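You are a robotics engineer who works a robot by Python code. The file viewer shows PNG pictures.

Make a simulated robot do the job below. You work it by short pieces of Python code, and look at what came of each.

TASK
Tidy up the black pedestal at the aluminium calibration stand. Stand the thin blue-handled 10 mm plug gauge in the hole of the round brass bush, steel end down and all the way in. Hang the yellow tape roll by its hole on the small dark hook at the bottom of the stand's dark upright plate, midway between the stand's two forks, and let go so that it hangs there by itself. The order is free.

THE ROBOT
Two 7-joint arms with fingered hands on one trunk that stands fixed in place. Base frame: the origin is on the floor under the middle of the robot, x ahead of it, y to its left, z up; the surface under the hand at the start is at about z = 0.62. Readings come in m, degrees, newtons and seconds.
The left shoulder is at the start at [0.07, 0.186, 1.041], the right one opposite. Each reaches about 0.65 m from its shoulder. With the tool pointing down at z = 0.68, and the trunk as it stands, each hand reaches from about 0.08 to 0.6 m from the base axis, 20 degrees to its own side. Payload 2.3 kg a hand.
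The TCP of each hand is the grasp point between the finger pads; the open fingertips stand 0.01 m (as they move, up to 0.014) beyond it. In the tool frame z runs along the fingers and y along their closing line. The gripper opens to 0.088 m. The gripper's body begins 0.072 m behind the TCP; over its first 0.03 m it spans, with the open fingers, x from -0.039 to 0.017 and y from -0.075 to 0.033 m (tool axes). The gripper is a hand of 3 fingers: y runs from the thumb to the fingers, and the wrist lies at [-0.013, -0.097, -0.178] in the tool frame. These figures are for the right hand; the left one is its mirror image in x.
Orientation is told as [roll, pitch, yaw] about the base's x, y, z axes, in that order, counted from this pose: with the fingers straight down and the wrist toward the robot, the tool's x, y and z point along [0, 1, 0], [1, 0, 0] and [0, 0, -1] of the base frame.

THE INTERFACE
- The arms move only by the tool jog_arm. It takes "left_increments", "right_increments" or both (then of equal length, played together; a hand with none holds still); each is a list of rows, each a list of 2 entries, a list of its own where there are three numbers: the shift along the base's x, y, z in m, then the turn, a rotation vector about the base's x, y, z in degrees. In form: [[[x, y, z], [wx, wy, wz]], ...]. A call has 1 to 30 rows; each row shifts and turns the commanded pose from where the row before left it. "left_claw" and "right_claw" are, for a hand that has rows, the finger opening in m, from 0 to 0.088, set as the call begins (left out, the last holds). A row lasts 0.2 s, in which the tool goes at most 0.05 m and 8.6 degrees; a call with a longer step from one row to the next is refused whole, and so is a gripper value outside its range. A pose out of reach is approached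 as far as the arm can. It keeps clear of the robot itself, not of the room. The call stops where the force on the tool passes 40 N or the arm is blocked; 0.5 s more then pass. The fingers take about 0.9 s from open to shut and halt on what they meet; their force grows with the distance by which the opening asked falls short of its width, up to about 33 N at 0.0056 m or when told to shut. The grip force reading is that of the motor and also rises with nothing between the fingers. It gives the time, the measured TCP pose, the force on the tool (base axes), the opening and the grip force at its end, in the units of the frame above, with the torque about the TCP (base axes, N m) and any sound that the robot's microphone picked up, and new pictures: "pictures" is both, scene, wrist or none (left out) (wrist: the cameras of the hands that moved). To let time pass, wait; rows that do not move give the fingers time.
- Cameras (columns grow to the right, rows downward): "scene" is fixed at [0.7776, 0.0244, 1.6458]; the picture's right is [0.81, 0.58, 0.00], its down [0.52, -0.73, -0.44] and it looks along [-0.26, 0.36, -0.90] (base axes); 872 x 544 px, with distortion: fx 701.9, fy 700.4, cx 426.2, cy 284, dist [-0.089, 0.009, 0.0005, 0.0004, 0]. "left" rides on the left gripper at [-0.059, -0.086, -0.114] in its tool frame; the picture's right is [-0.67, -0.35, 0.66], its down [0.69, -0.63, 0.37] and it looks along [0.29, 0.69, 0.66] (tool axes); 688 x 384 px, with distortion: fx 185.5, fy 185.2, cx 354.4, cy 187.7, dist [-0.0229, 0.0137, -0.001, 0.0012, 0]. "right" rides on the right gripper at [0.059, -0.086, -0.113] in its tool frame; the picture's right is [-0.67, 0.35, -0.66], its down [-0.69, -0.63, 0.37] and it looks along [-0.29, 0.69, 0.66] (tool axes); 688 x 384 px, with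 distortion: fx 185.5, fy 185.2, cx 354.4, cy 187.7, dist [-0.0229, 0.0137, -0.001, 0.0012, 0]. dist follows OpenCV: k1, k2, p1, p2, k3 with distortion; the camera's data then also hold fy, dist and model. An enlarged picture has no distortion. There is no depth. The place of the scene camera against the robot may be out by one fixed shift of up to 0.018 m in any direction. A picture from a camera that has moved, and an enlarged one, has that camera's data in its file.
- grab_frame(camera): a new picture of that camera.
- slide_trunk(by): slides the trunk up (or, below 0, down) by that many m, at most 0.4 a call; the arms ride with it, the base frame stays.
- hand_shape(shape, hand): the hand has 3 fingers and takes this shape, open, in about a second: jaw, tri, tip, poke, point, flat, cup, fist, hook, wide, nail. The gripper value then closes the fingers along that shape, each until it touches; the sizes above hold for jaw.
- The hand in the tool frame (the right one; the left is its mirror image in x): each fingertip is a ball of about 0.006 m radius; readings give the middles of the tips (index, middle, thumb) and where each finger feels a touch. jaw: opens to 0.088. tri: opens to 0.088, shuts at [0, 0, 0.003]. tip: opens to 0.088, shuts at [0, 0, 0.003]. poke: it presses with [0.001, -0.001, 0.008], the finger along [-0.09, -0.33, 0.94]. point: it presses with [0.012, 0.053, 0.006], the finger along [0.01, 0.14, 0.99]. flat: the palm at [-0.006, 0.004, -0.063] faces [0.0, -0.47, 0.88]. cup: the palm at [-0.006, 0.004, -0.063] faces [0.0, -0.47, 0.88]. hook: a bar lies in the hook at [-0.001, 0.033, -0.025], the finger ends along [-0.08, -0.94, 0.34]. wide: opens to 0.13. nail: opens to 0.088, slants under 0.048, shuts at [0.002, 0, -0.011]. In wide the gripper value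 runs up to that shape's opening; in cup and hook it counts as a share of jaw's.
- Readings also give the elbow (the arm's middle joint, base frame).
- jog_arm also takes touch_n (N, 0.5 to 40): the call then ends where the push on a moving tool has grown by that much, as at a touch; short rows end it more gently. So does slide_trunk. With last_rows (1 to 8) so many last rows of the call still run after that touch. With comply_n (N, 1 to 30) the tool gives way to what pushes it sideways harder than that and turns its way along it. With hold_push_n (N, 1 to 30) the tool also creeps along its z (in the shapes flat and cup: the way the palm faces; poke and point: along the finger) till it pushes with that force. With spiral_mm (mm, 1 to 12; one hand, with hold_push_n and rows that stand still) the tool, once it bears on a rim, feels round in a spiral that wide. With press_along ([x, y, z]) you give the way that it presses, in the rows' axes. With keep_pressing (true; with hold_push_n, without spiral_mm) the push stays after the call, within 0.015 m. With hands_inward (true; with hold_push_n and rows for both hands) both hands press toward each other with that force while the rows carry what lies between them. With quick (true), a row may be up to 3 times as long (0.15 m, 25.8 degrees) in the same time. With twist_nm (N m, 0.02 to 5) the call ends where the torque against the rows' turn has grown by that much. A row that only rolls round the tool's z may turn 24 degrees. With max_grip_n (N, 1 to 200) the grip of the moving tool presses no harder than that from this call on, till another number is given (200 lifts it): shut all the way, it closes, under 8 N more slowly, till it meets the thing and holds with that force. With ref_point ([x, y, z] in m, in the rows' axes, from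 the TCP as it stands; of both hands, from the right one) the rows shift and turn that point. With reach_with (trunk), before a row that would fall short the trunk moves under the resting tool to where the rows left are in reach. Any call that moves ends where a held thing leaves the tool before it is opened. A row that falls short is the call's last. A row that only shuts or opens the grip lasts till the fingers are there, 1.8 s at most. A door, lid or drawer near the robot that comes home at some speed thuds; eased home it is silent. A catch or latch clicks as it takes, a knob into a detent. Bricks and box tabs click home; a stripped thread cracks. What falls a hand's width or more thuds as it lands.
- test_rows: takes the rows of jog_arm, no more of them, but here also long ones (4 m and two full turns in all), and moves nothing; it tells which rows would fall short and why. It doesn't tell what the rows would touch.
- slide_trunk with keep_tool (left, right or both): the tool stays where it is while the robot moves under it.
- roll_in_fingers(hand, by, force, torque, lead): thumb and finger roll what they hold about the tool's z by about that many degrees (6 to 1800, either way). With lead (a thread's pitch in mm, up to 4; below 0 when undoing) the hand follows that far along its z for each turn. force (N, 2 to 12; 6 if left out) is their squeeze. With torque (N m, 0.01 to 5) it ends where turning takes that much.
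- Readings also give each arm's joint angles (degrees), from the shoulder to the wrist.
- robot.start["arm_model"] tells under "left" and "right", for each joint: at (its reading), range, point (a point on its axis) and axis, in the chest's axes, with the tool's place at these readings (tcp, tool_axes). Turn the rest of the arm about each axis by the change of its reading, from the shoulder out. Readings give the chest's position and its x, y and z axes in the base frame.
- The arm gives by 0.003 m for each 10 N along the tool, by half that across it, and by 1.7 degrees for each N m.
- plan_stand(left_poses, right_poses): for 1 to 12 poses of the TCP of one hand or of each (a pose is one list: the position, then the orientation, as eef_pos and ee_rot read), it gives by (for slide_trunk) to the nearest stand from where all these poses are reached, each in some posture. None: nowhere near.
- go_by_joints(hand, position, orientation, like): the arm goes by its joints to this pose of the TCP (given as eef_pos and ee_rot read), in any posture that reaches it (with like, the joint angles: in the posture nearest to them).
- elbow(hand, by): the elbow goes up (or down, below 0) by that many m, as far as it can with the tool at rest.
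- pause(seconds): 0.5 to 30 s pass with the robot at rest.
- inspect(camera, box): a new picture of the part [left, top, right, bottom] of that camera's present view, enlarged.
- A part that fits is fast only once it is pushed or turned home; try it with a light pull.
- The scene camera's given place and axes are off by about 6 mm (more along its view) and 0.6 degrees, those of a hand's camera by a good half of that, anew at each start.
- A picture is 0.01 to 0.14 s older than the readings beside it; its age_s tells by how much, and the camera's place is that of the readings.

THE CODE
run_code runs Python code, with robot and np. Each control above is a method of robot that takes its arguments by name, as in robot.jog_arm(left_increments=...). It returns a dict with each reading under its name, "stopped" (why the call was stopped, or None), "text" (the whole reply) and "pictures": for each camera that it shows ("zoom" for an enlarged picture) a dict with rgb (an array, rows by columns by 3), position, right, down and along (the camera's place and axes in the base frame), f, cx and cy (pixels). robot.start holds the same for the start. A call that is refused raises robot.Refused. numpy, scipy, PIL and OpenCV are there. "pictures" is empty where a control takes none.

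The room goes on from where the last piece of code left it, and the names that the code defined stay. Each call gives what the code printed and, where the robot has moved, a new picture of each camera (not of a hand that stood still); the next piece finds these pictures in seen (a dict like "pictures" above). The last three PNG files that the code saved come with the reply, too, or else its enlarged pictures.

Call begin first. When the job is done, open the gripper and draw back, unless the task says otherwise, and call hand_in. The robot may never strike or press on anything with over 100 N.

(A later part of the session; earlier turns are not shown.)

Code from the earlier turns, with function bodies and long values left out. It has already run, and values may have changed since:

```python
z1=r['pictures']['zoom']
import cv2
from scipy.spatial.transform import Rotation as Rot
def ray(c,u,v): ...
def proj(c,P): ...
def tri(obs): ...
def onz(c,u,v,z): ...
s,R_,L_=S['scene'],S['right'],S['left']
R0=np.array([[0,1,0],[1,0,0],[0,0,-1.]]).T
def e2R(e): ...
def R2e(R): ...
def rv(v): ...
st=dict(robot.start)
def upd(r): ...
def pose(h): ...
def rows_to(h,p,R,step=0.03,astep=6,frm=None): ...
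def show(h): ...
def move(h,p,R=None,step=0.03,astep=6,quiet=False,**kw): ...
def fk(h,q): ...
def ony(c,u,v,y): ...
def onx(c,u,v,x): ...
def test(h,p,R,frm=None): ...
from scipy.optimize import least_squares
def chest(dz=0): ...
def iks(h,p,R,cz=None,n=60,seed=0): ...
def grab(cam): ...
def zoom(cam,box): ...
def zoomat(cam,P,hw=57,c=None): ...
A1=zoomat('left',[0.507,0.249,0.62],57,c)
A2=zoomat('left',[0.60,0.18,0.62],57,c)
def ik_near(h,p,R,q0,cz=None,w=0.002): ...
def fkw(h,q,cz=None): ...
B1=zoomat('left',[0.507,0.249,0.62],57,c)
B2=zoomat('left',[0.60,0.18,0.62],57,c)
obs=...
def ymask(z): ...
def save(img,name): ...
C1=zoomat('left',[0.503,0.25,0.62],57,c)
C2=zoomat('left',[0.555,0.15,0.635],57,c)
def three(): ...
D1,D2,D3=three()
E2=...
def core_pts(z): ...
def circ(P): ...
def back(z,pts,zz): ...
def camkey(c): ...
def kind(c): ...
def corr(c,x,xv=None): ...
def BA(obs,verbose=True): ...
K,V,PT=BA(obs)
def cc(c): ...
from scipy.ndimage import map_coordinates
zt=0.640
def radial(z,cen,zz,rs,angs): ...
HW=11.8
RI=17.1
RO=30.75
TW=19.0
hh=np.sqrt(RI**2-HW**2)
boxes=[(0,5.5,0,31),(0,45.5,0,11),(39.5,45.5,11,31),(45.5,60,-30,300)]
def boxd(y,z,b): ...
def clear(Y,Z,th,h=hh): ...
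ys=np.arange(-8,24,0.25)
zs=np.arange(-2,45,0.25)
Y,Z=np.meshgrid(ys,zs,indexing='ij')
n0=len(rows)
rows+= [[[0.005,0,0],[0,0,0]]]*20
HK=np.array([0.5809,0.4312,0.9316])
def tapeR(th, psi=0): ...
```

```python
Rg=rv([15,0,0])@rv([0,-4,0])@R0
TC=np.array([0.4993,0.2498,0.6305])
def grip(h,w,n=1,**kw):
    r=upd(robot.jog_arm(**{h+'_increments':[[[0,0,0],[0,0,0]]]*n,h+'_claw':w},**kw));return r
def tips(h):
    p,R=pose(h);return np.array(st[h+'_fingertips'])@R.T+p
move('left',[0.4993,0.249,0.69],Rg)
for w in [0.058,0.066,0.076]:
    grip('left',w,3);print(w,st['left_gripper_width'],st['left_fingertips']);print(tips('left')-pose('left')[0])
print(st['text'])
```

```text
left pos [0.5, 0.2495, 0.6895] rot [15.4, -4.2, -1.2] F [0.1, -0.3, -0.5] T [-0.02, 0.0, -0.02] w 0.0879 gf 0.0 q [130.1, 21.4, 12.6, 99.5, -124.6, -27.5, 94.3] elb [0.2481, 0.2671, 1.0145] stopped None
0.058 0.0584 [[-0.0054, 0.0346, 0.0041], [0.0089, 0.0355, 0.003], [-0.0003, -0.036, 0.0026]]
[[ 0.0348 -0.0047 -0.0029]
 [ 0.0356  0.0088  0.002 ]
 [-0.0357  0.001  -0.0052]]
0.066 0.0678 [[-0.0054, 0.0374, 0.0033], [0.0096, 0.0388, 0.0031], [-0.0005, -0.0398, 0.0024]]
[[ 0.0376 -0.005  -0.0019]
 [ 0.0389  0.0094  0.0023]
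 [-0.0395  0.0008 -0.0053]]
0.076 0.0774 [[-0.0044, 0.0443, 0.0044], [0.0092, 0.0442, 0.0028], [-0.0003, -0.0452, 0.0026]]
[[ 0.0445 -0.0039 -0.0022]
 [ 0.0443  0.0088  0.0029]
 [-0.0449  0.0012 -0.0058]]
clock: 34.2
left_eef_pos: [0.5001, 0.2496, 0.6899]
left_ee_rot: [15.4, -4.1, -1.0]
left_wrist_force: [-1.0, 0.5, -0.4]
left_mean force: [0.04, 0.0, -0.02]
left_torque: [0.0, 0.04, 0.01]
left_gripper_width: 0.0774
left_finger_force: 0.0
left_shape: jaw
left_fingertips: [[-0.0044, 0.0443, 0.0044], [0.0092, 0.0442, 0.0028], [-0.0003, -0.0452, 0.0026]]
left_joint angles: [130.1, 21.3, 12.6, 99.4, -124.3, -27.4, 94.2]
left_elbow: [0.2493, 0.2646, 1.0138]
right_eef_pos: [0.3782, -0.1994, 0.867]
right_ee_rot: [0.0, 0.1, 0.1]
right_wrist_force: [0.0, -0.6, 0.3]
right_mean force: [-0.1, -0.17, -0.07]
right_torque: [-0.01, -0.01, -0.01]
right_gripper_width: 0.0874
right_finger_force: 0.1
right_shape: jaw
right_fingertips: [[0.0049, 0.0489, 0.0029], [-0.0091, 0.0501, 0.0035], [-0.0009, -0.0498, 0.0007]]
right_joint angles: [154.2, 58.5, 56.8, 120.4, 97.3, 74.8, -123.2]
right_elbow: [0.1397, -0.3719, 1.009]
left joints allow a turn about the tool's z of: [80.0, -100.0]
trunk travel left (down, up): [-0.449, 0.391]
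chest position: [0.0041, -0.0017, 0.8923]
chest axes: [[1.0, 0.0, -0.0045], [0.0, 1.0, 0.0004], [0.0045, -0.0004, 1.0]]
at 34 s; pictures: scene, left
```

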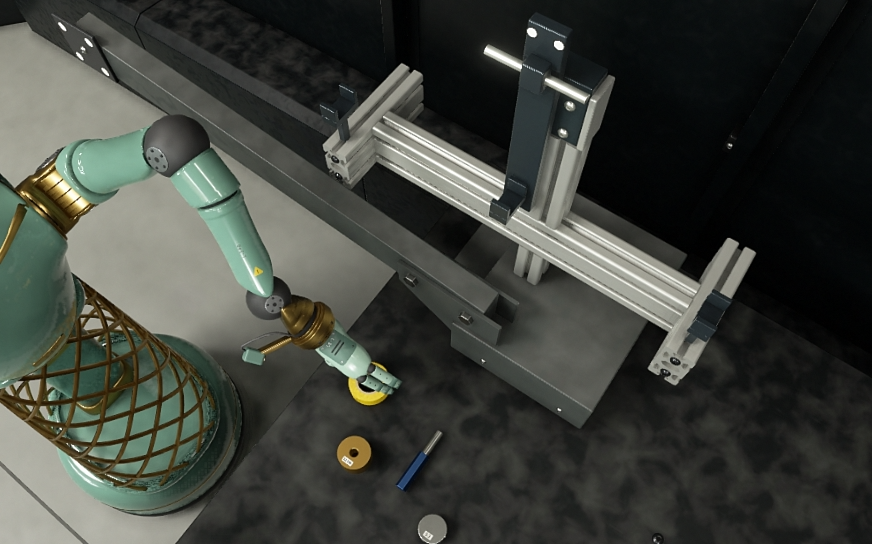

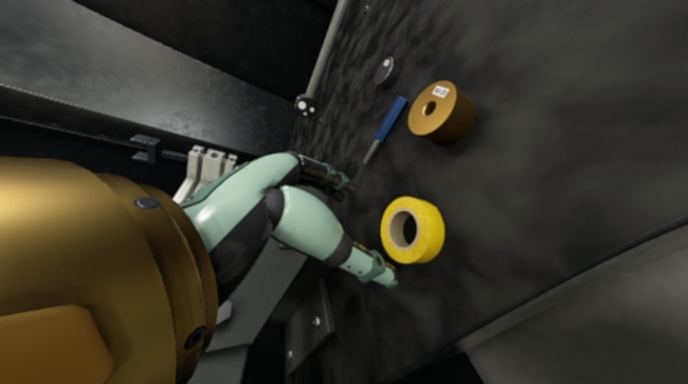

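```python
F1=zoomat('left',TC+[0,0,0.005],62)
i,o=core_pts(F1);print(circ(back(cc(F1),i,0.640)))
obs['tapeC'].append((F1,*proj(cc(F1),[*circ(back(cc(F1),i,0.640))[0],0.640])))
grip('left',0.082,2)
move('left',[0.4993,0.2484,0.655],Rg,step=0.012,touch_n=4)
r=move('left',[0.4993,0.2484,0.629],Rg,step=0.002,touch_n=2.0)
print(tips('left'))
```

```text
(array([0.4986, 0.249 ]), np.float64(0.02020494449212585), np.float64(7.988143983246581e-05))
left pos [0.4999, 0.249, 0.6541] rot [14.8, -3.7, -1.0] F [0.3, 0.1, 1.0] T [-0.04, -0.04, -0.01] w 0.0809 gf 0.1 q [122.2, 24.2, 16.2, 97.1, -132.8, -30.3, 99.2] elb [0.2614, 0.2731, 0.9826] stopped None
left pos [0.4994, 0.2487, 0.6299] rot [14.8, -3.7, -1.0] F [-0.7, -0.6, 1.4] T [0.01, 0.06, 0.0] w 0.0805 gf 0.1 q [116.3, 25.1, 18.6, 94.8, -137.7, -32.3, 102.2] elb [0.2672, 0.2776, 0.9644] stopped None
[[0.5467 0.2438 0.6284]
 [0.5458 0.2574 0.6322]
 [0.4519 0.251  0.6257]]
at 40 s; pictures: scene, left, 091_zoom.png
```

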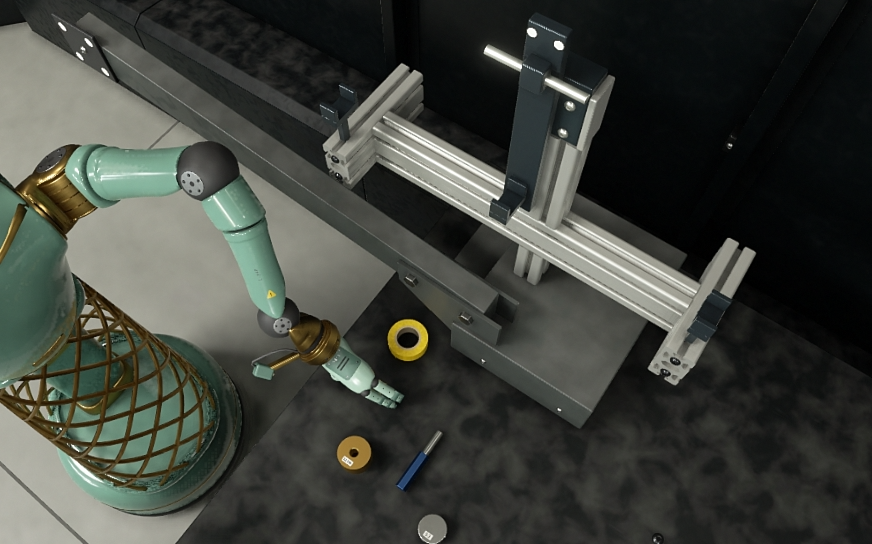

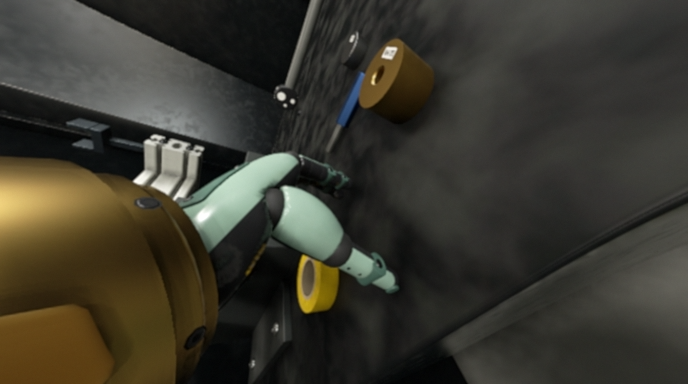

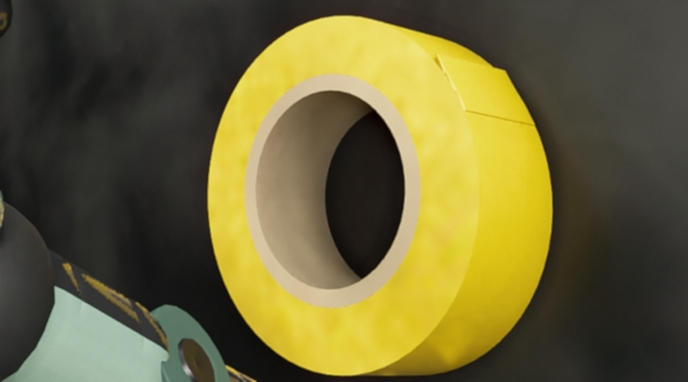

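```python
print(st['text'])
move('left',[0.4993,0.2484,0.72],Rg,step=0.012,touch_n=5)
sc=grab('scene')
P=onz(cc(sc),408,338,0.64);print(P)
G0=zoom('scene',[320,300,500,500])
i,o=core_pts(G0);print('scene',circ(back(cc(G0),i,0.640)))
G1=zoomat('left',P,62)
G2=zoomat('left',[0.58,0.17,0.635],80)
print(proj(cc(G2),PT['lTL']),proj(cc(G2),PT['NB']),proj(cc(G2),PT['NF']))
```

```text
clock: 39.6
left_eef_pos: [0.4994, 0.2487, 0.6299]
left_ee_rot: [14.8, -3.7, -1.0]
left_wrist_force: [-0.7, -0.6, 1.4]
left_torque: [0.01, 0.06, 0.0]
left_gripper_width: 0.0805
left_finger_force: 0.1
left_shape: jaw
left_fingertips: [[-0.0051, 0.0472, 0.0034], [0.009, 0.0463, 0.0031], [0.0011, -0.0477, 0.0015]]
left_touch: [-, -, [-0.0012, -0.0479, 0.0066]]
left_joint angles: [116.3, 25.1, 18.6, 94.8, -137.7, -32.3, 102.2]
left_elbow: [0.2672, 0.2776, 0.9644]
right_eef_pos: [0.3781, -0.1994, 0.8671]
right_ee_rot: [0.0, 0.1, 0.1]
right_wrist_force: [-0.5, -0.6, 1.3]
right_torque: [-0.02, 0.01, -0.02]
right_gripper_width: 0.0874
right_finger_force: 0.0
right_shape: jaw
right_fingertips: [[0.0049, 0.0489, 0.0029], [-0.0091, 0.0501, 0.0035], [-0.0009, -0.0498, 0.0007]]
right_joint angles: [154.2, 58.5, 56.8, 120.4, 97.3, 74.8, -123.2]
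right_elbow: [0.1397, -0.3719, 1.009]
left joints allow a turn about the tool's z of: [80.0, -90.0]
trunk travel left (down, up): [-0.449, 0.391]
chest position: [0.0041, -0.0017, 0.8923]
chest axes: [[1.0, 0.0, -0.0044], [0.0, 1.0, 0.0004], [0.0044, -0.0004, 1.0]]
left pos [0.5003, 0.2482, 0.7216] rot [15.4, -4.0, -1.1] F [0.0, 0.1, 0.2] T [0.04, 0.0, 0.0] w 0.0801 gf 0.1 q [137.1, 17.9, 9.3, 100.1, -111.6, -23.6, 85.0] elb [0.2315, 0.2541, 1.0373] stopped None
[0.5053 0.3394 0.64  ]
scene (array([0.5044, 0.3396]), np.float64(0.020091912910899175), np.float64(0.00015444286233711095))
[487.5521 102.5168] [292.8486  76.6596] [188.7868 242.7983]
at 44 s; pictures: scene, left, 098_zoom.png, 100_zoom.png, 102_zoom.png
```

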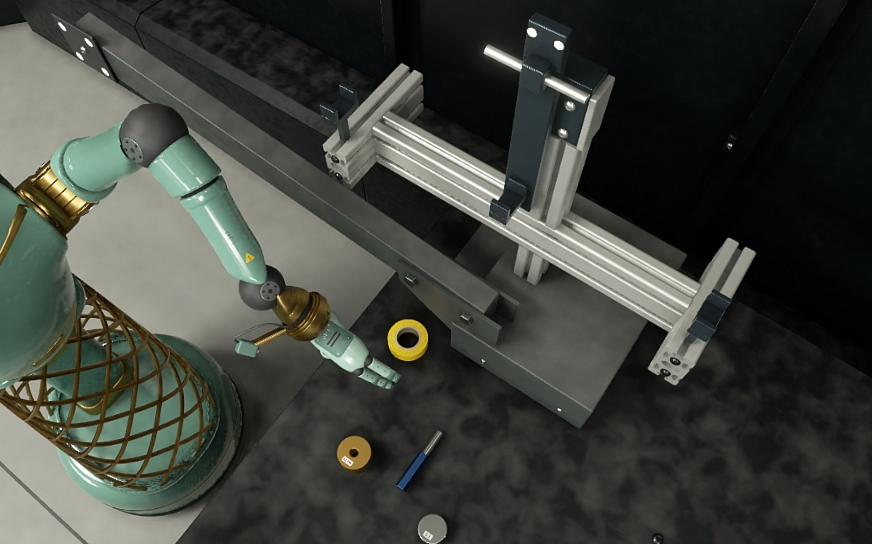

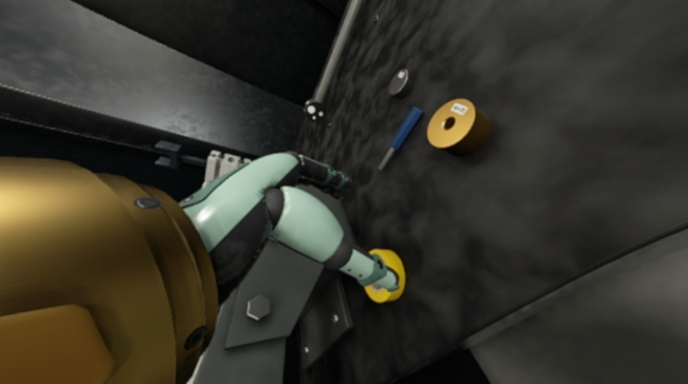

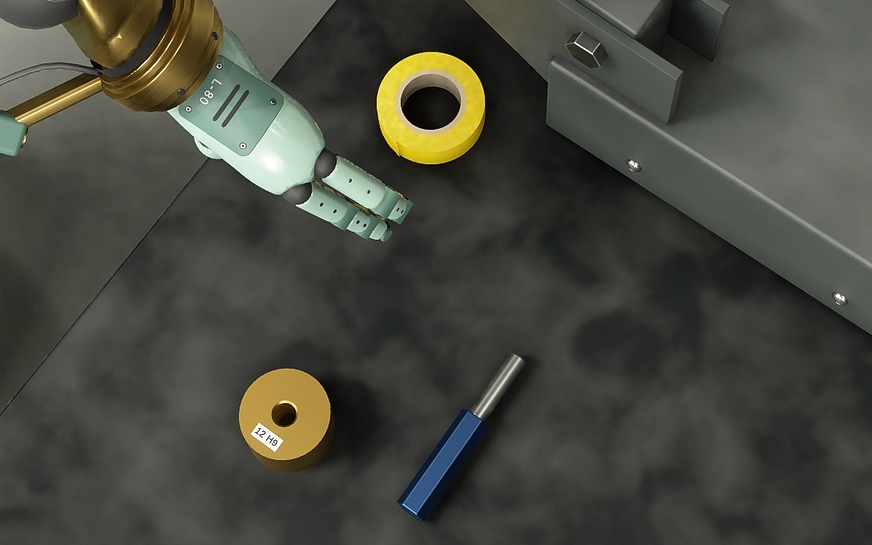

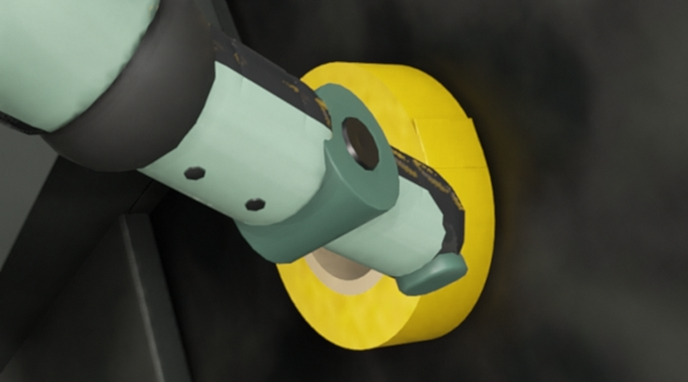

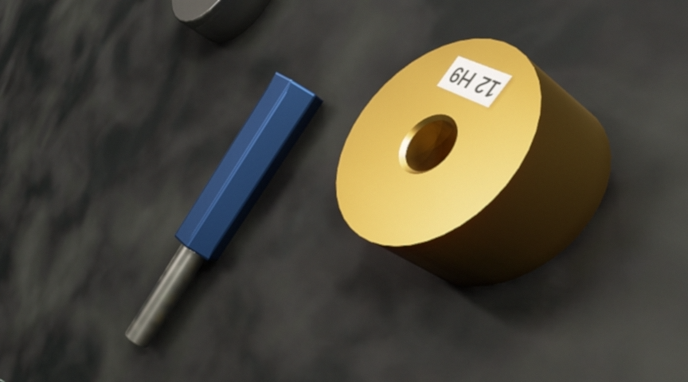

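```python
Rg=rv([20,0,0])@rv([0,-4,0])@R0
sC=cc(sc)
print('bolt',tri([(cc(s),410,280),(R_,70,65)]), ony(sC,395,273,0.378), ony(sC,400,253,0.378))
move('left',[0.504,0.29,0.685],Rg,step=0.015,touch_n=4)
G1=zoomat('left',[0.5044,0.3396,0.632],62)
i,o=core_pts(G1);print('hand',circ(back(cc(G1),i,0.640)) if i is not None else None)
move('left',[0.504,0.337,0.665],Rg,step=0.01,touch_n=3)
G0=zoom('scene',[280,230,500,400])
```

```text
bolt (array([0.4931, 0.3683, 0.7718]), [0.0024, 0.0024]) [0.4584 0.378  0.744 ] [0.4714 0.378  0.8171]
left pos [0.5031, 0.2918, 0.6853] rot [20.0, -3.7, -1.3] F [0.2, 0.0, -0.4] T [0.01, 0.02, -0.02] w 0.0801 gf 0.0 q [129.0, 24.4, 9.4, 96.5, -126.8, -26.8, 90.0] elb [0.248, 0.2779, 1.0039] stopped None
hand None
left pos [0.5033, 0.3351, 0.6644] rot [19.9, -3.7, -1.4] F [-0.2, -0.2, -0.7] T [0.02, -0.02, -0.01] w 0.0801 gf 0.1 q [124.5, 31.8, 8.2, 90.4, -133.3, -22.4, 88.3] elb [0.2462, 0.3074, 0.9835] stopped None
at 49 s; pictures: scene, left, 106_zoom.png, 108_zoom.png
```

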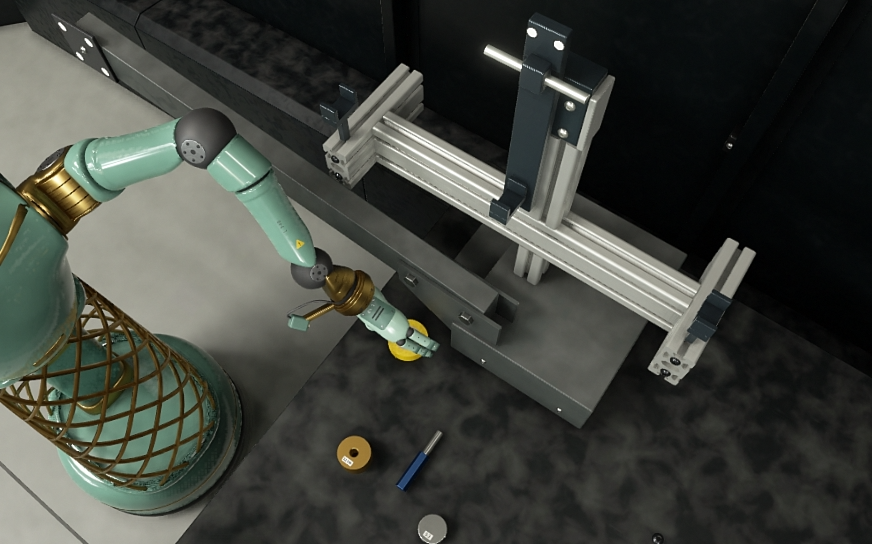

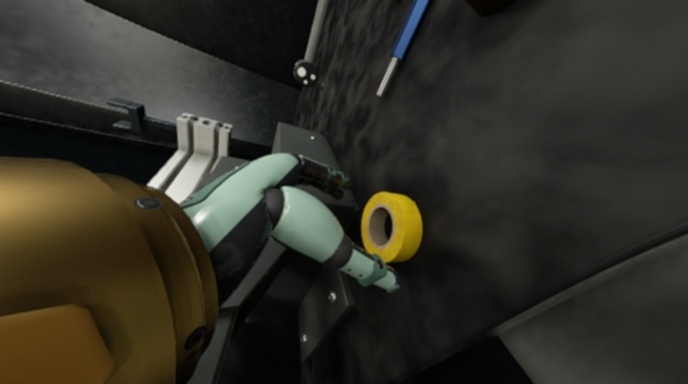

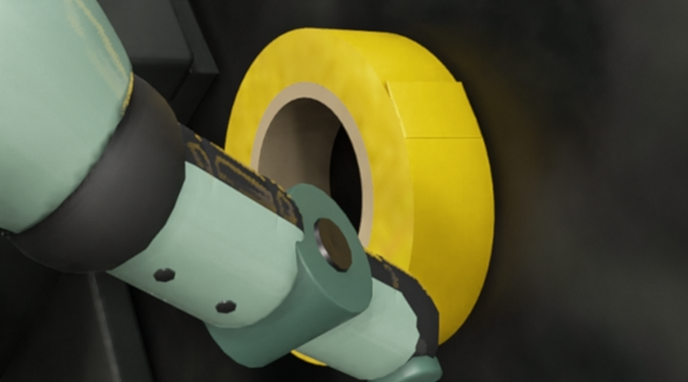

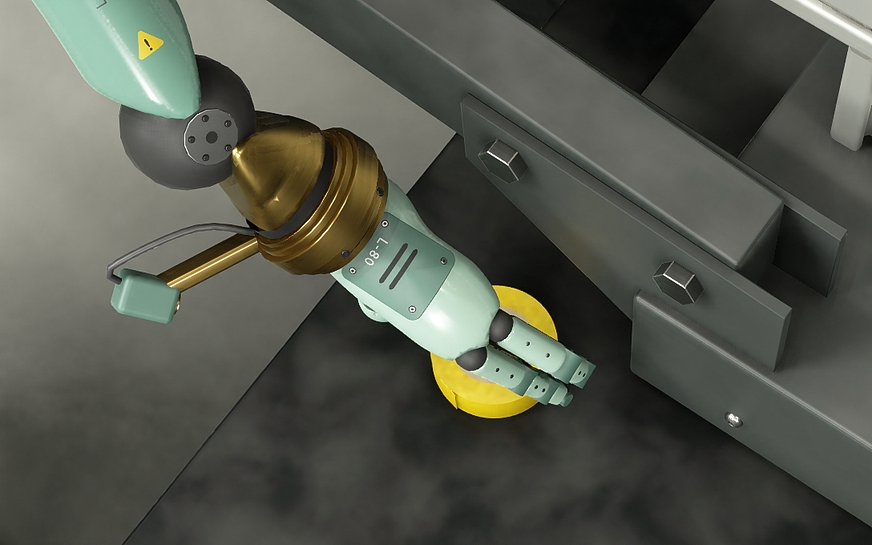

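```python
G1=zoomat('left',[0.5044,0.3396,0.632],62)
i,o=core_pts(G1);ce,r_,sd=circ(back(cc(G1),i,0.6395));print('hand',ce,r_,sd)
if np.linalg.norm(ce-[0.5044,0.3396])<0.004:
    move('left',[ce[0],ce[1]-0.0012,0.645],Rg,step=0.005,touch_n=3)
    move('left',[ce[0],ce[1]-0.0012,0.633],Rg,step=0.003,touch_n=2.5)
    print(tips('left'),st.get('left_touch'))
    G2=zoomat('left',[*ce,0.632],70)
```

```text
hand [0.504  0.3401] 0.020198485824470147 7.427058555711871e-05
left pos [0.5062, 0.3378, 0.6457] rot [20.0, -3.7, -1.5] F [-0.6, 0.7, 0.3] T [0.0, 0.01, 0.0] w 0.0801 gf 0.0 q [119.6, 33.7, 11.3, 87.9, -137.4, -23.7, 89.8] elb [0.2463, 0.3108, 0.9641] stopped None
left pos [0.5028, 0.3393, 0.6309] rot [20.2, -4.0, -1.0] F [-0.1, 0.0, 0.7] T [-0.02, 0.01, 0.02] w 0.0801 gf 0.0 q [116.5, 35.7, 13.9, 87.7, -141.5, -26.2, 91.8] elb [0.2514, 0.314, 0.9547] stopped None
[[0.5502 0.3349 0.6293]
 [0.5491 0.348  0.6343]
 [0.4551 0.3403 0.6254]] [None, None, [-0.0012, -0.0479, 0.0066]]
at 52 s; pictures: scene, left, 111_zoom.png, 115_zoom.png
```

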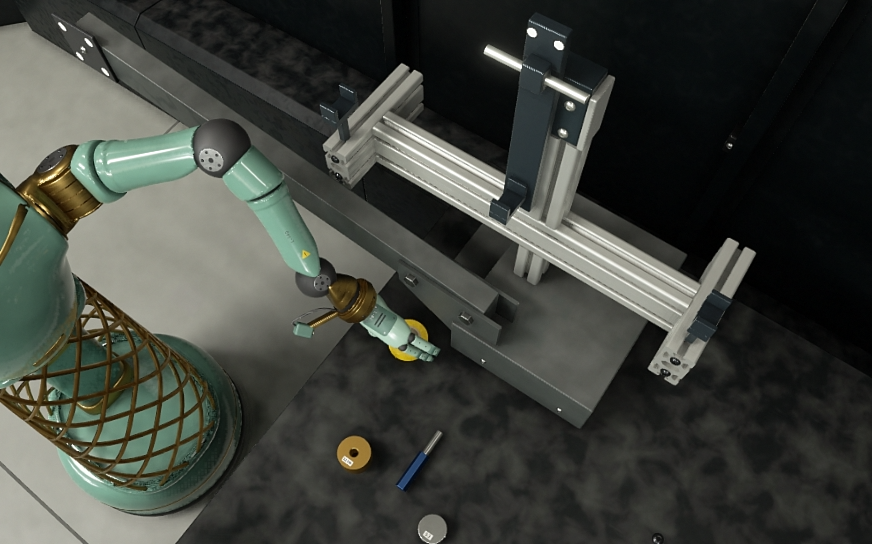

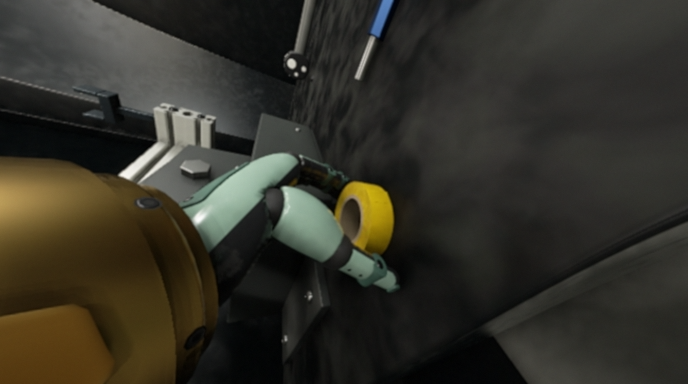

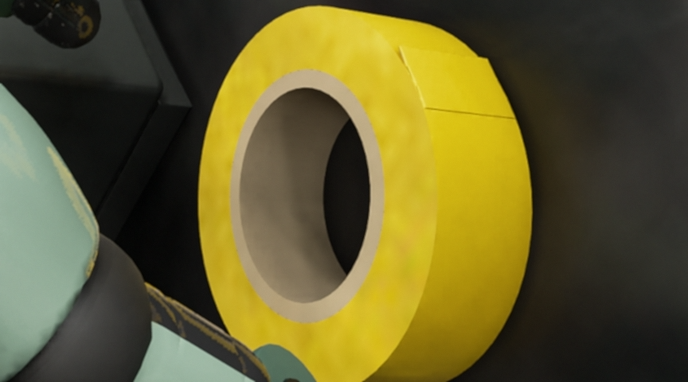

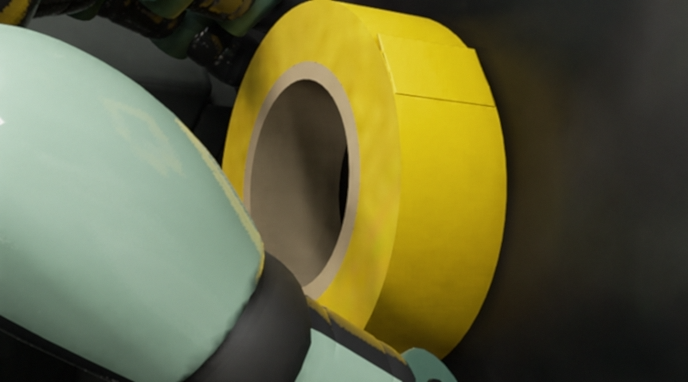

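```python
def upd(r):
    for k in ['left_touch','right_touch','left_mean force','right_mean force']: st.pop(k,None)
    for k,v in r.items():
        if k not in('pictures',): st[k]=v
    if 'sound' in r['text'].lower() or 'heard' in r['text'].lower(): print([l for l in r['text'].split('\n') if 'sound' in l.lower() or 'heard' in l.lower()])
    return r
def jog(h,d,w=(0,0,0),n=1,still=0,**kw):
    rows=[[(np.array(d,float)/n).tolist(),(np.array(w,float)/n).tolist()]]*n+[[[0,0,0],[0,0,0]]]*still
    r=upd(robot.jog_arm(**{h+'_increments':rows},**kw))
    if r['stopped']: print('STOP',r['stopped'])
    return r
jog('left',[0.0008,-0.0003,0.0015],still=3);show('left')
grip('left',0.068,2);show('left')
grip('left',0.0,4,max_grip_n=10);show('left');print(tips('left'),st.get('left_touch'))
G2=zoomat('left',[*ce,0.632],75)
```

```text
left pos [0.5023, 0.3389, 0.633] rot [20.2, -4.1, -1.0] F [-1.1, 0.0, -0.2] T [0.01, 0.02, 0.02] w 0.0801 gf 0.0 q [116.8, 35.2, 13.6, 87.5, -140.7, -25.8, 91.5] elb [0.2512, 0.314, 0.956] stopped None
left pos [0.5022, 0.3389, 0.6329] rot [20.2, -4.0, -1.0] F [-0.1, -0.4, 0.1] T [-0.06, 0.03, -0.04] w 0.0692 gf 0.1 q [116.8, 35.2, 13.6, 87.5, -140.7, -25.8, 91.5] elb [0.2512, 0.314, 0.956] stopped None
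left pos [0.5022, 0.339, 0.6329] rot [20.2, -4.0, -1.0] F [0.9, -0.3, 0.6] T [0.0, 0.01, 0.01] w 0.0553 gf 9.8 q [116.8, 35.2, 13.6, 87.5, -140.7, -25.8, 91.4] elb [0.2512, 0.314, 0.956] stopped None
[[0.5382 0.3347 0.6306]
 [0.5375 0.3499 0.6349]
 [0.469  0.3405 0.6281]] [[-0.0038, 0.0316, 0.0035], [0.0092, 0.0309, 0.0025], [-0.0012, -0.0292, 0.0027]]
at 55 s; pictures: scene, left, 121_zoom.png
```

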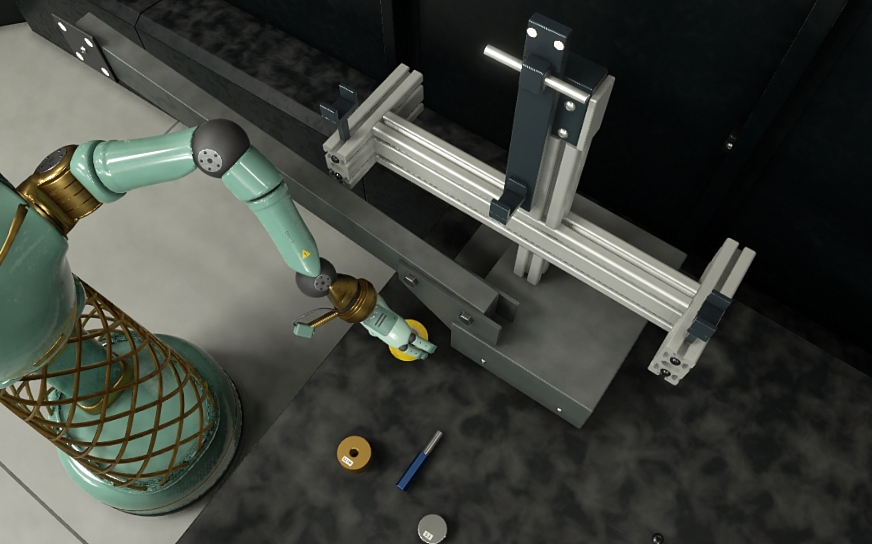

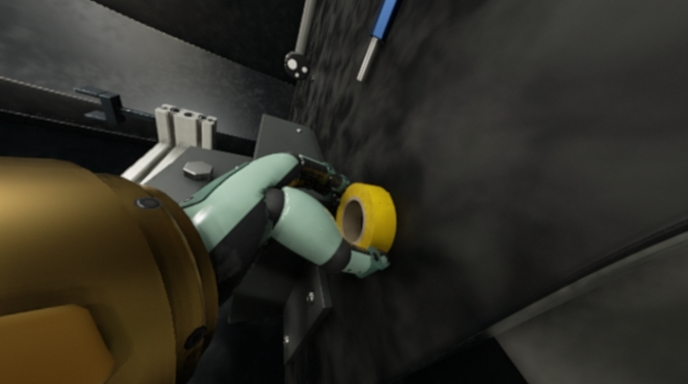

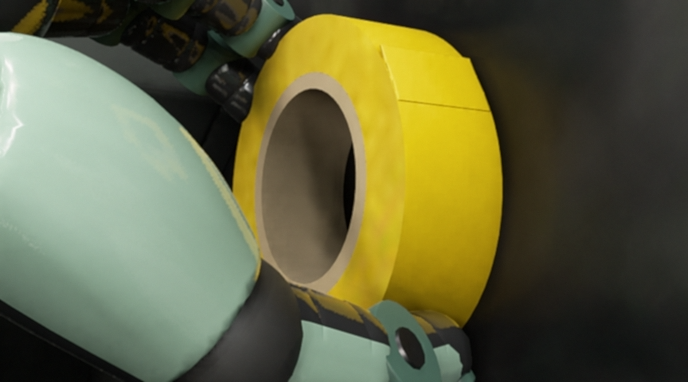

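```python
pG,RG=pose('left')
jog('left',[0,-0.004,0.02],n=4);show('left')
move('left',[0.505,0.28,0.72],Rg,step=0.015)
print(st.get('left_touch'))
def tape_edges(z,Pc,ax,r0,r1,sign,chan,n=90):
    # radial edge search on the tape's rear face; returns pixel points
    c=cc(z);g=chan(z['rgb'].astype(float));e1=np.cross(ax,[0.3,0.5,0.8]);e1/=np.linalg.norm(e1);e2=np.cross(ax,e1)
    rs=np.arange(r0,r1,0.00005);out=[]
    for a in np.linspace(0,2*np.pi,n,endpoint=False):
        P=Pc+np.outer(rs,np.cos(a)*e1+np.sin(a)*e2);uv=proj(c,P)
        if uv.min()<2 or uv[:,0].max()>g.shape[1]-3 or uv[:,1].max()>g.shape[0]-3: continue
        pr=map_coordinates(g,[uv[:,1],uv[:,0]],order=1);gr=sign*np.gradient(cv2.GaussianBlur(pr[None],(0,0),2)[0]);j=gr.argmax()
        if 3<j<len(rs)-4: out.append([*uv[j],gr[j]])
    out=np.array(out);return out[out[:,2]>0.35*np.median(out[:,2])][:,:2] if len(out) else np.zeros((0,2))
sat=lambda im:(im[...,1]-im[...,2])/(im[...,1]+10)
val=lambda im:np.log(im.sum(-1)+30)
def plane_r(c,uv,Pc,ax):
    c=cc(c);d=np.array(c['along'])+np.outer((uv[:,0]-c['cx'])/c['f'],c['right'])+np.outer((uv[:,1]-c['cy'])/c['f'],c['down'])
    o=np.array(c['position']);P=o+d*(((Pc-o)@ax)/(d@ax))[:,None];return np.linalg.norm(P-Pc,axis=1)
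RC=0.0202;RIN=0.01705
def fit_tape(zs,Pc,ax,wid=(0.003,0.0015,0.0008),draw=True,prior=0.02):
    # Pc: centre of the rear (hand side) face; ax: from rear to front face
    Pc=np.array(Pc,float);ax=np.array(ax,float)
    for w in wid:
        E=[]
        for z in zs:
            E.append((z,tape_edges(z,Pc,ax,RC-w,RC+w,1,sat),RC))
            if w<0.002: E.append((z,tape_edges(z,Pc,ax,RIN-w,RIN+w,1,val),RIN))
        e1=np.cross(ax,[0.3,0.5,0.8]);e1/=np.linalg.norm(e1);e2=np.cross(ax,e1)
        def un(x):
            a=ax+x[3]*e1+x[4]*e2;return Pc+x[:3],a/np.linalg.norm(a)
        def f(x):
            P,a=un(x);return np.concatenate([(plane_r(z,uv,P,a)-r)/0.00015 for z,uv,r in E if len(uv)]+[x[:3]/prior,x[3:]/0.2])
        r=least_squares(f,np.zeros(5),loss='cauchy',x_scale=[1e-3]*3+[1e-2]*2);Pc,ax=un(r.x)
    print('fit n',len(r.fun),'inl',int((abs(r.fun)<1.5).sum()))
    return Pc,ax
def ringpts(Pc,ax,r,n=60):
    e1=np.cross(ax,[0.3,0.5,0.8]);e1/=np.linalg.norm(e1);e2=np.cross(ax,e1);a=np.linspace(0,2*np.pi,n)
    return Pc+r*(np.outer(np.cos(a),e1)+np.outer(np.sin(a),e2))
def overlay(z,Pc,ax,name,hook=None):
    im=z['rgb'].copy();c=cc(z)
    if Pc is not None:
      for P,r,col in [(Pc,RC,(255,0,0)),(Pc,RIN,(255,0,0)),(Pc,0.0306,(255,0,0)),(Pc+ax*0.019,0.0306,(0,160,255)),(Pc+ax*0.019,RIN,(0,160,255))]:
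        for u,v in proj(c,ringpts(P,ax,r)): cv2.circle(im,(int(round(u)),int(round(v))),1,col,-1)
    if hook is not None:
        for k in ['BL','BR','TL','TR','JL','JR','TLb','backBL','backTL']:
            u,v=proj(c,PT[k]+hook);cv2.circle(im,(int(round(u)),int(round(v))),3,(0,255,0),1)
    save(im,name)
tP=RG.T@(np.array([0.504,0.3401,0.6395])-pG);tA=RG.T@np.array([0,0,-1.]);print(tP,tA)
p,R=pose('left')
T1=zoomat('left',p+R@(tP+0.007*tA),80)
Pc,ax=fit_tape([T1],p+R@tP,R@tA)
print(R.T@(Pc-p),R.T@ax,ax)
overlay(T1,Pc,ax,'o1.png')
```

```text
left pos [0.5038, 0.3358, 0.6537] rot [20.2, -4.0, -1.0] F [0.8, -0.1, 0.1] T [0.02, 0.0, -0.02] w 0.0556 gf 9.9 q [121.9, 32.2, 9.4, 89.8, -137.3, -24.0, 91.9] elb [0.2475, 0.308, 0.9762] stopped None
left pos [0.504, 0.281, 0.7191] rot [19.8, -3.6, -1.3] F [0.2, -0.5, -0.7] T [-0.01, 0.0, 0.0] w 0.0553 gf 9.9 q [135.5, 17.9, 5.2, 97.3, -114.2, -22.2, 83.9] elb [0.2401, 0.2504, 1.032] stopped None
[[-0.0043, 0.0323, 0.004], [0.009, 0.031, 0.0026], [0.0005, -0.0292, 0.002]]
[ 0.0033  0.0022 -0.0057] [-0.3445 -0.0698  0.9362]
fit n 153 inl 145
[ 0.0017  0.0017 -0.0062] [-0.3374 -0.0656  0.9391] [-0.0028  0.0007 -1.    ]
at 59 s; pictures: scene, left, o1.png
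```

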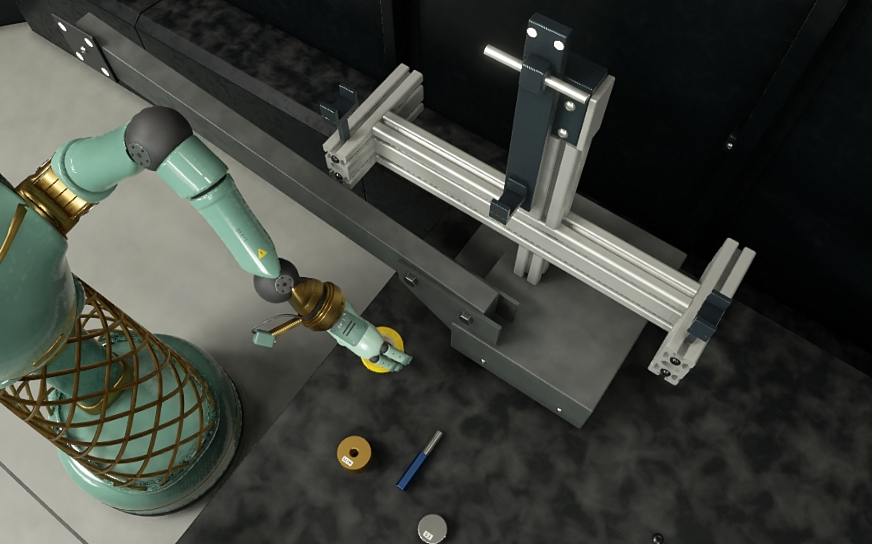

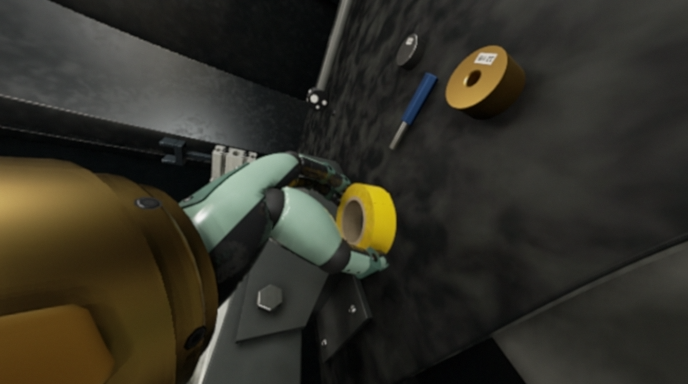

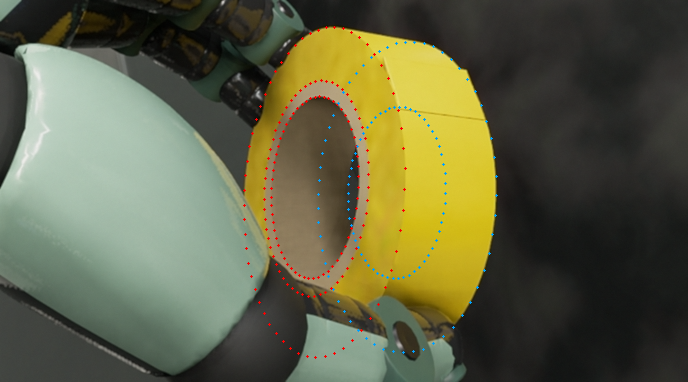

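```python
tP=R.T@(Pc-p);tA=R.T@ax
def align(a,b):
    v=np.cross(a,b);s_=np.linalg.norm(v)
    return Rot.from_rotvec(v/s_*np.arctan2(s_,a@b)).as_matrix() if s_>1e-9 else np.eye(3)
def tool_for(th,y,z,x=0,psi=0):
    Rl=align(Rg@tA,np.array([0,0,-1.]))@Rg
    R=rv([90-th,0,0])@rv([0,0,psi])@Rl
    return HK+np.array([x,y,z])/1e3-R@(tP+0.0095*tA),R
def tape_state():
    p,R=pose('left');C=(p+R@(tP+0.0095*tA)-HK)*1e3;a=R@tA
    th=np.degrees(np.arctan2(-a[2],a[1]));yaw=np.degrees(np.arcsin(a[0]))
    h=np.sqrt(RI**2-(HW+abs(C[0]))**2) if abs(C[0])<5 else 0
    print('tape x %.1f y %.1f z %.1f th %.1f side %.1f | clear %.1f (centred %.1f)'%(*C,th,yaw,clear(np.array(C[1]),np.array(C[2]),th,h),clear(np.array(C[1]),np.array(C[2]),th)),'F',st.get('left_mean force',st['left_wrist_force']),'w',st['left_gripper_width'])
    return C,th
move('left',[0.505,0.26,0.78],Rg,step=0.02)
upd(robot.slide_trunk(by=0.11));print(st['chest position']);show('left')
pp,RR=tool_for(60,-90,70,-25)
move('left',[0.52,0.29,0.96],rv([10,0,0])@Rg,step=0.02)
test('left',pp,RR)
move('left',pp,RR,step=0.015,astep=4)
tape_state()
path=[(60,-15,62),(60,-3,38),(60,1,24),(58,2.5,17),(55,3,13.8),(50,3.75,12),(45,5,10.5),(40,6.25,9),(35,7.75,7.75),(30,9.5,6.75),(25,11.25,6),(20,13,6),(10,18,5),(0,22,1)]
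rows=[];frm=pose('left')
for th,y,z in path:
    t=tool_for(th,y,z);rows+=rows_to('left',*t,0.2,30,frm);frm=t
print(robot.test_rows(left_increments=rows)['text'])
```

```text
left pos [0.5049, 0.2598, 0.7799] rot [20.3, -4.0, -1.4] F [-0.3, -0.1, -0.3] T [-0.02, 0.0, -0.01] w 0.0551 gf 10.3 q [145.1, 12.7, 5.9, 96.1, -84.4, -23.4, 58.3] elb [0.2175, 0.2345, 1.0633] stopped None
[0.0054, -0.0005, 1.0012]
left pos [0.5067, 0.2588, 0.8898] rot [20.3, -4.0, -1.4] F [-0.9, -0.8, -0.6] T [0.01, -0.01, -0.01] w 0.0549 gf 10.0 q [145.6, 12.6, 5.8, 96.4, -84.0, -23.3, 57.9] elb [0.2143, 0.2329, 1.1712] stopped None
left pos [0.5187, 0.2918, 0.9612] rot [30.2, -3.1, -2.1] F [-0.6, -0.2, 0.1] T [0.05, 0.01, 0.01] w 0.0549 gf 10.2 q [148.9, 15.7, 10.8, 84.6, -72.3, -37.8, 31.9] elb [0.2045, 0.2451, 1.1781] stopped None
every row is in reach
left fingertips at the last pose, as now bent (base frame): [[0.591, 0.336, 1.0], [0.59, 0.345, 1.01], [0.523, 0.342, 1.001]]
left pos [0.5551, 0.3383, 1.0028] rot [49.6, -2.7, -2.8] F [0.1, -0.1, -1.0] T [-0.05, 0.01, 0.02] w 0.0549 gf 9.9 q [140.2, 9.9, 7.2, 66.4, -76.1, -42.6, 20.4] elb [0.232, 0.2215, 1.1593] stopped None
tape x -24.5 y -91.9 z 68.3 th 60.2 side -0.0 | clear 75.0 (centred 75.0) F [0.1, -0.1, -1.0] w 0.0549
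every row is in reach
left fingertips at the last pose, as now bent (base frame): [[0.615, 0.453, 0.93], [0.614, 0.448, 0.943], [0.547, 0.455, 0.936]]
at 65 s; pictures: scene, right, left
```

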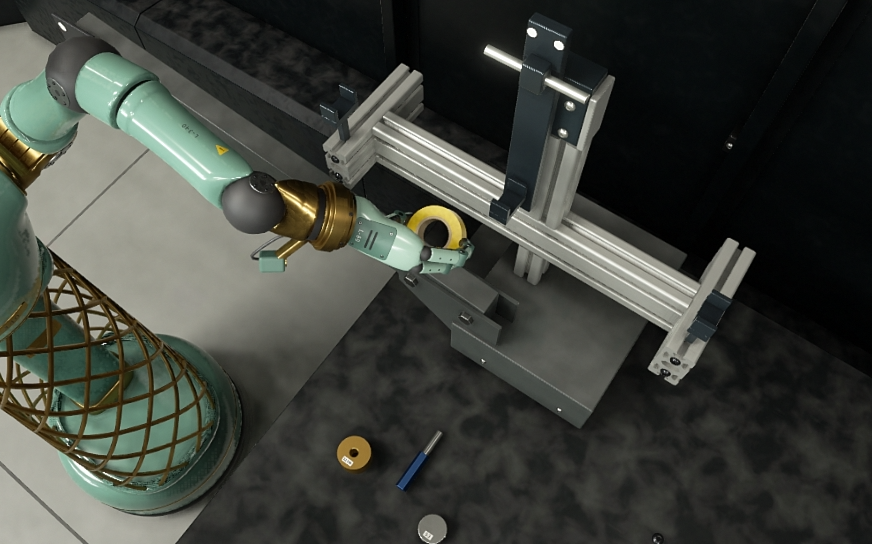

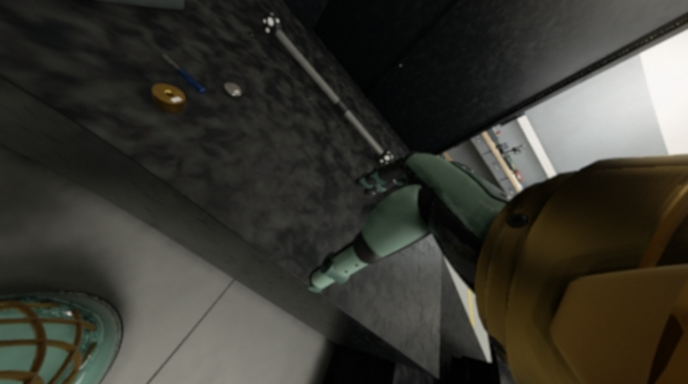

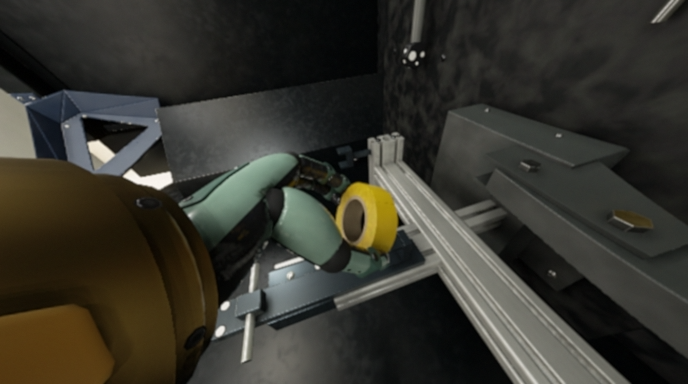

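```python
move('left',*tool_for(60,-18,62),step=0.008,astep=3,touch_n=3)
tape_state()
def look(fit=True):
    global T1,SZ
    p,R=pose('left');c=grab('left')
    T1=zoomat('left',(p+R@tP+HK+[0,0,0.015])/2,88,c)
    SZ=zoomat('scene',HK+[0,0,0.03],73)
    Pc,ax=p+R@tP,R@tA
    if fit:
        P1,a1=fit_tape([T1],Pc,ax);print('hand fit d(mm)',(P1-Pc)*1e3,'dax',np.degrees(a1-ax))
        P2,a2=fit_tape([SZ],Pc,ax,prior=0.002);print('scene fit d(mm)',(P2-Pc)*1e3,'dax',np.degrees(a2-ax))
    overlay(T1,Pc,ax,'o1.png',np.zeros(3));overlay(SZ,Pc,ax,'o2.png',np.zeros(3))
look()
```

```text
left pos [0.5814, 0.4117, 0.9984] rot [50.0, -2.8, -3.3] F [0.0, 0.0, -0.9] T [0.02, 0.04, -0.01] w 0.0549 gf 9.8 q [128.2, 19.3, 10.9, 43.9, -70.6, -40.3, -0.3] elb [0.2554, 0.2587, 1.1181] stopped None
tape x 1.8 y -18.5 z 63.9 th 59.8 side 0.3 | clear 29.9 (centred 30.6) F [0.0, 0.0, -0.9] w 0.0549
fit n 158 inl 147
hand fit d(mm) [-1.3693 -0.5932  0.2139] dax [0.4978 0.626  0.3754]
fit n 104 inl 101
scene fit d(mm) [-2.7757  0.0363 -0.7658] dax [-0.0053  0.2612  0.1529]
at 69 s; pictures: scene, left, o1.png, o2.png
```

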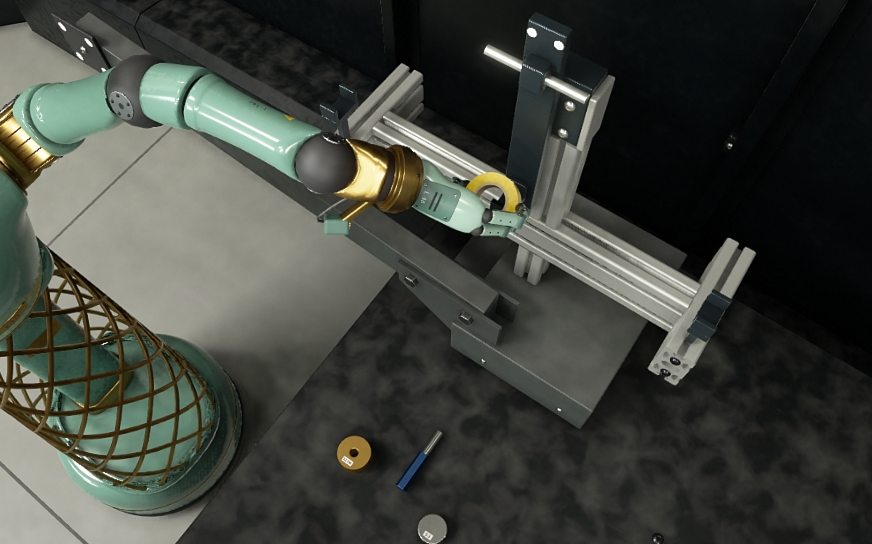

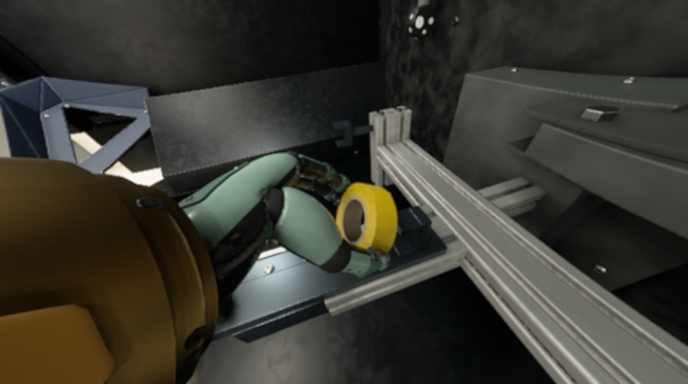

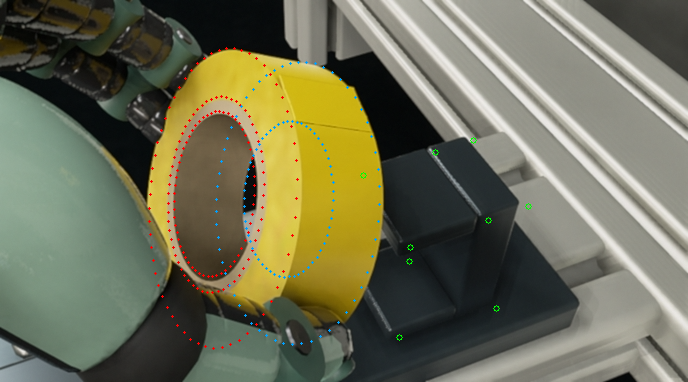

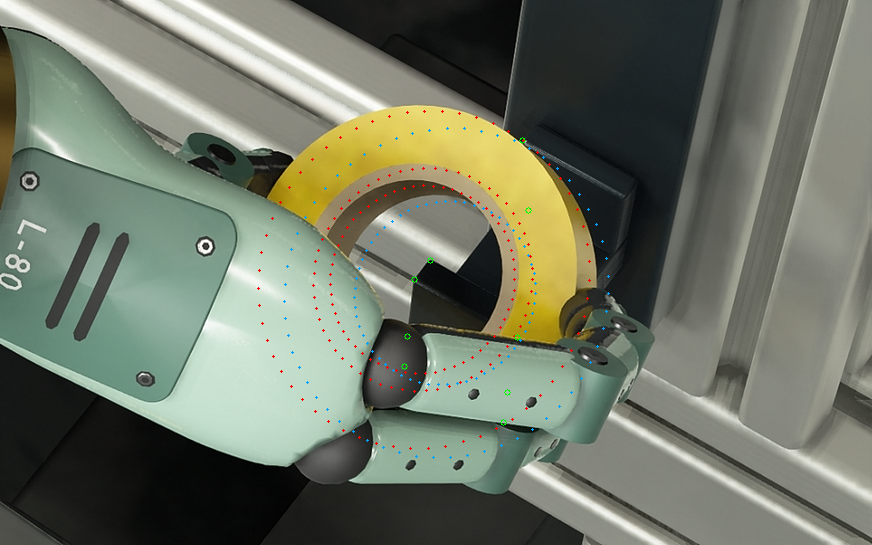

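```python
HZ=zoomat('left',HK+[0,0.015,0.01],57)
im=np.clip((HZ['rgb']/255.)**0.6*255,0,255).astype(np.uint8)
save(im,'o1.png')
for k in ['BL','BR','TL','TR','JL','JR','TLb','backBL','backTL']: print(k,proj(cc(HZ),PT[k]).round(1))
```

```text
BL [447.2 166.2]
BR [362.7  65.5]
TL [266.5 230.3]
TR [194.4 119.7]
JL [385.8 188.3]
JR [304.7  84.9]
TLb [264.5 251.1]
backBL [397.9 322.7]
backTL [249.7 366.7]
at 69 s; pictures: o1.png
```

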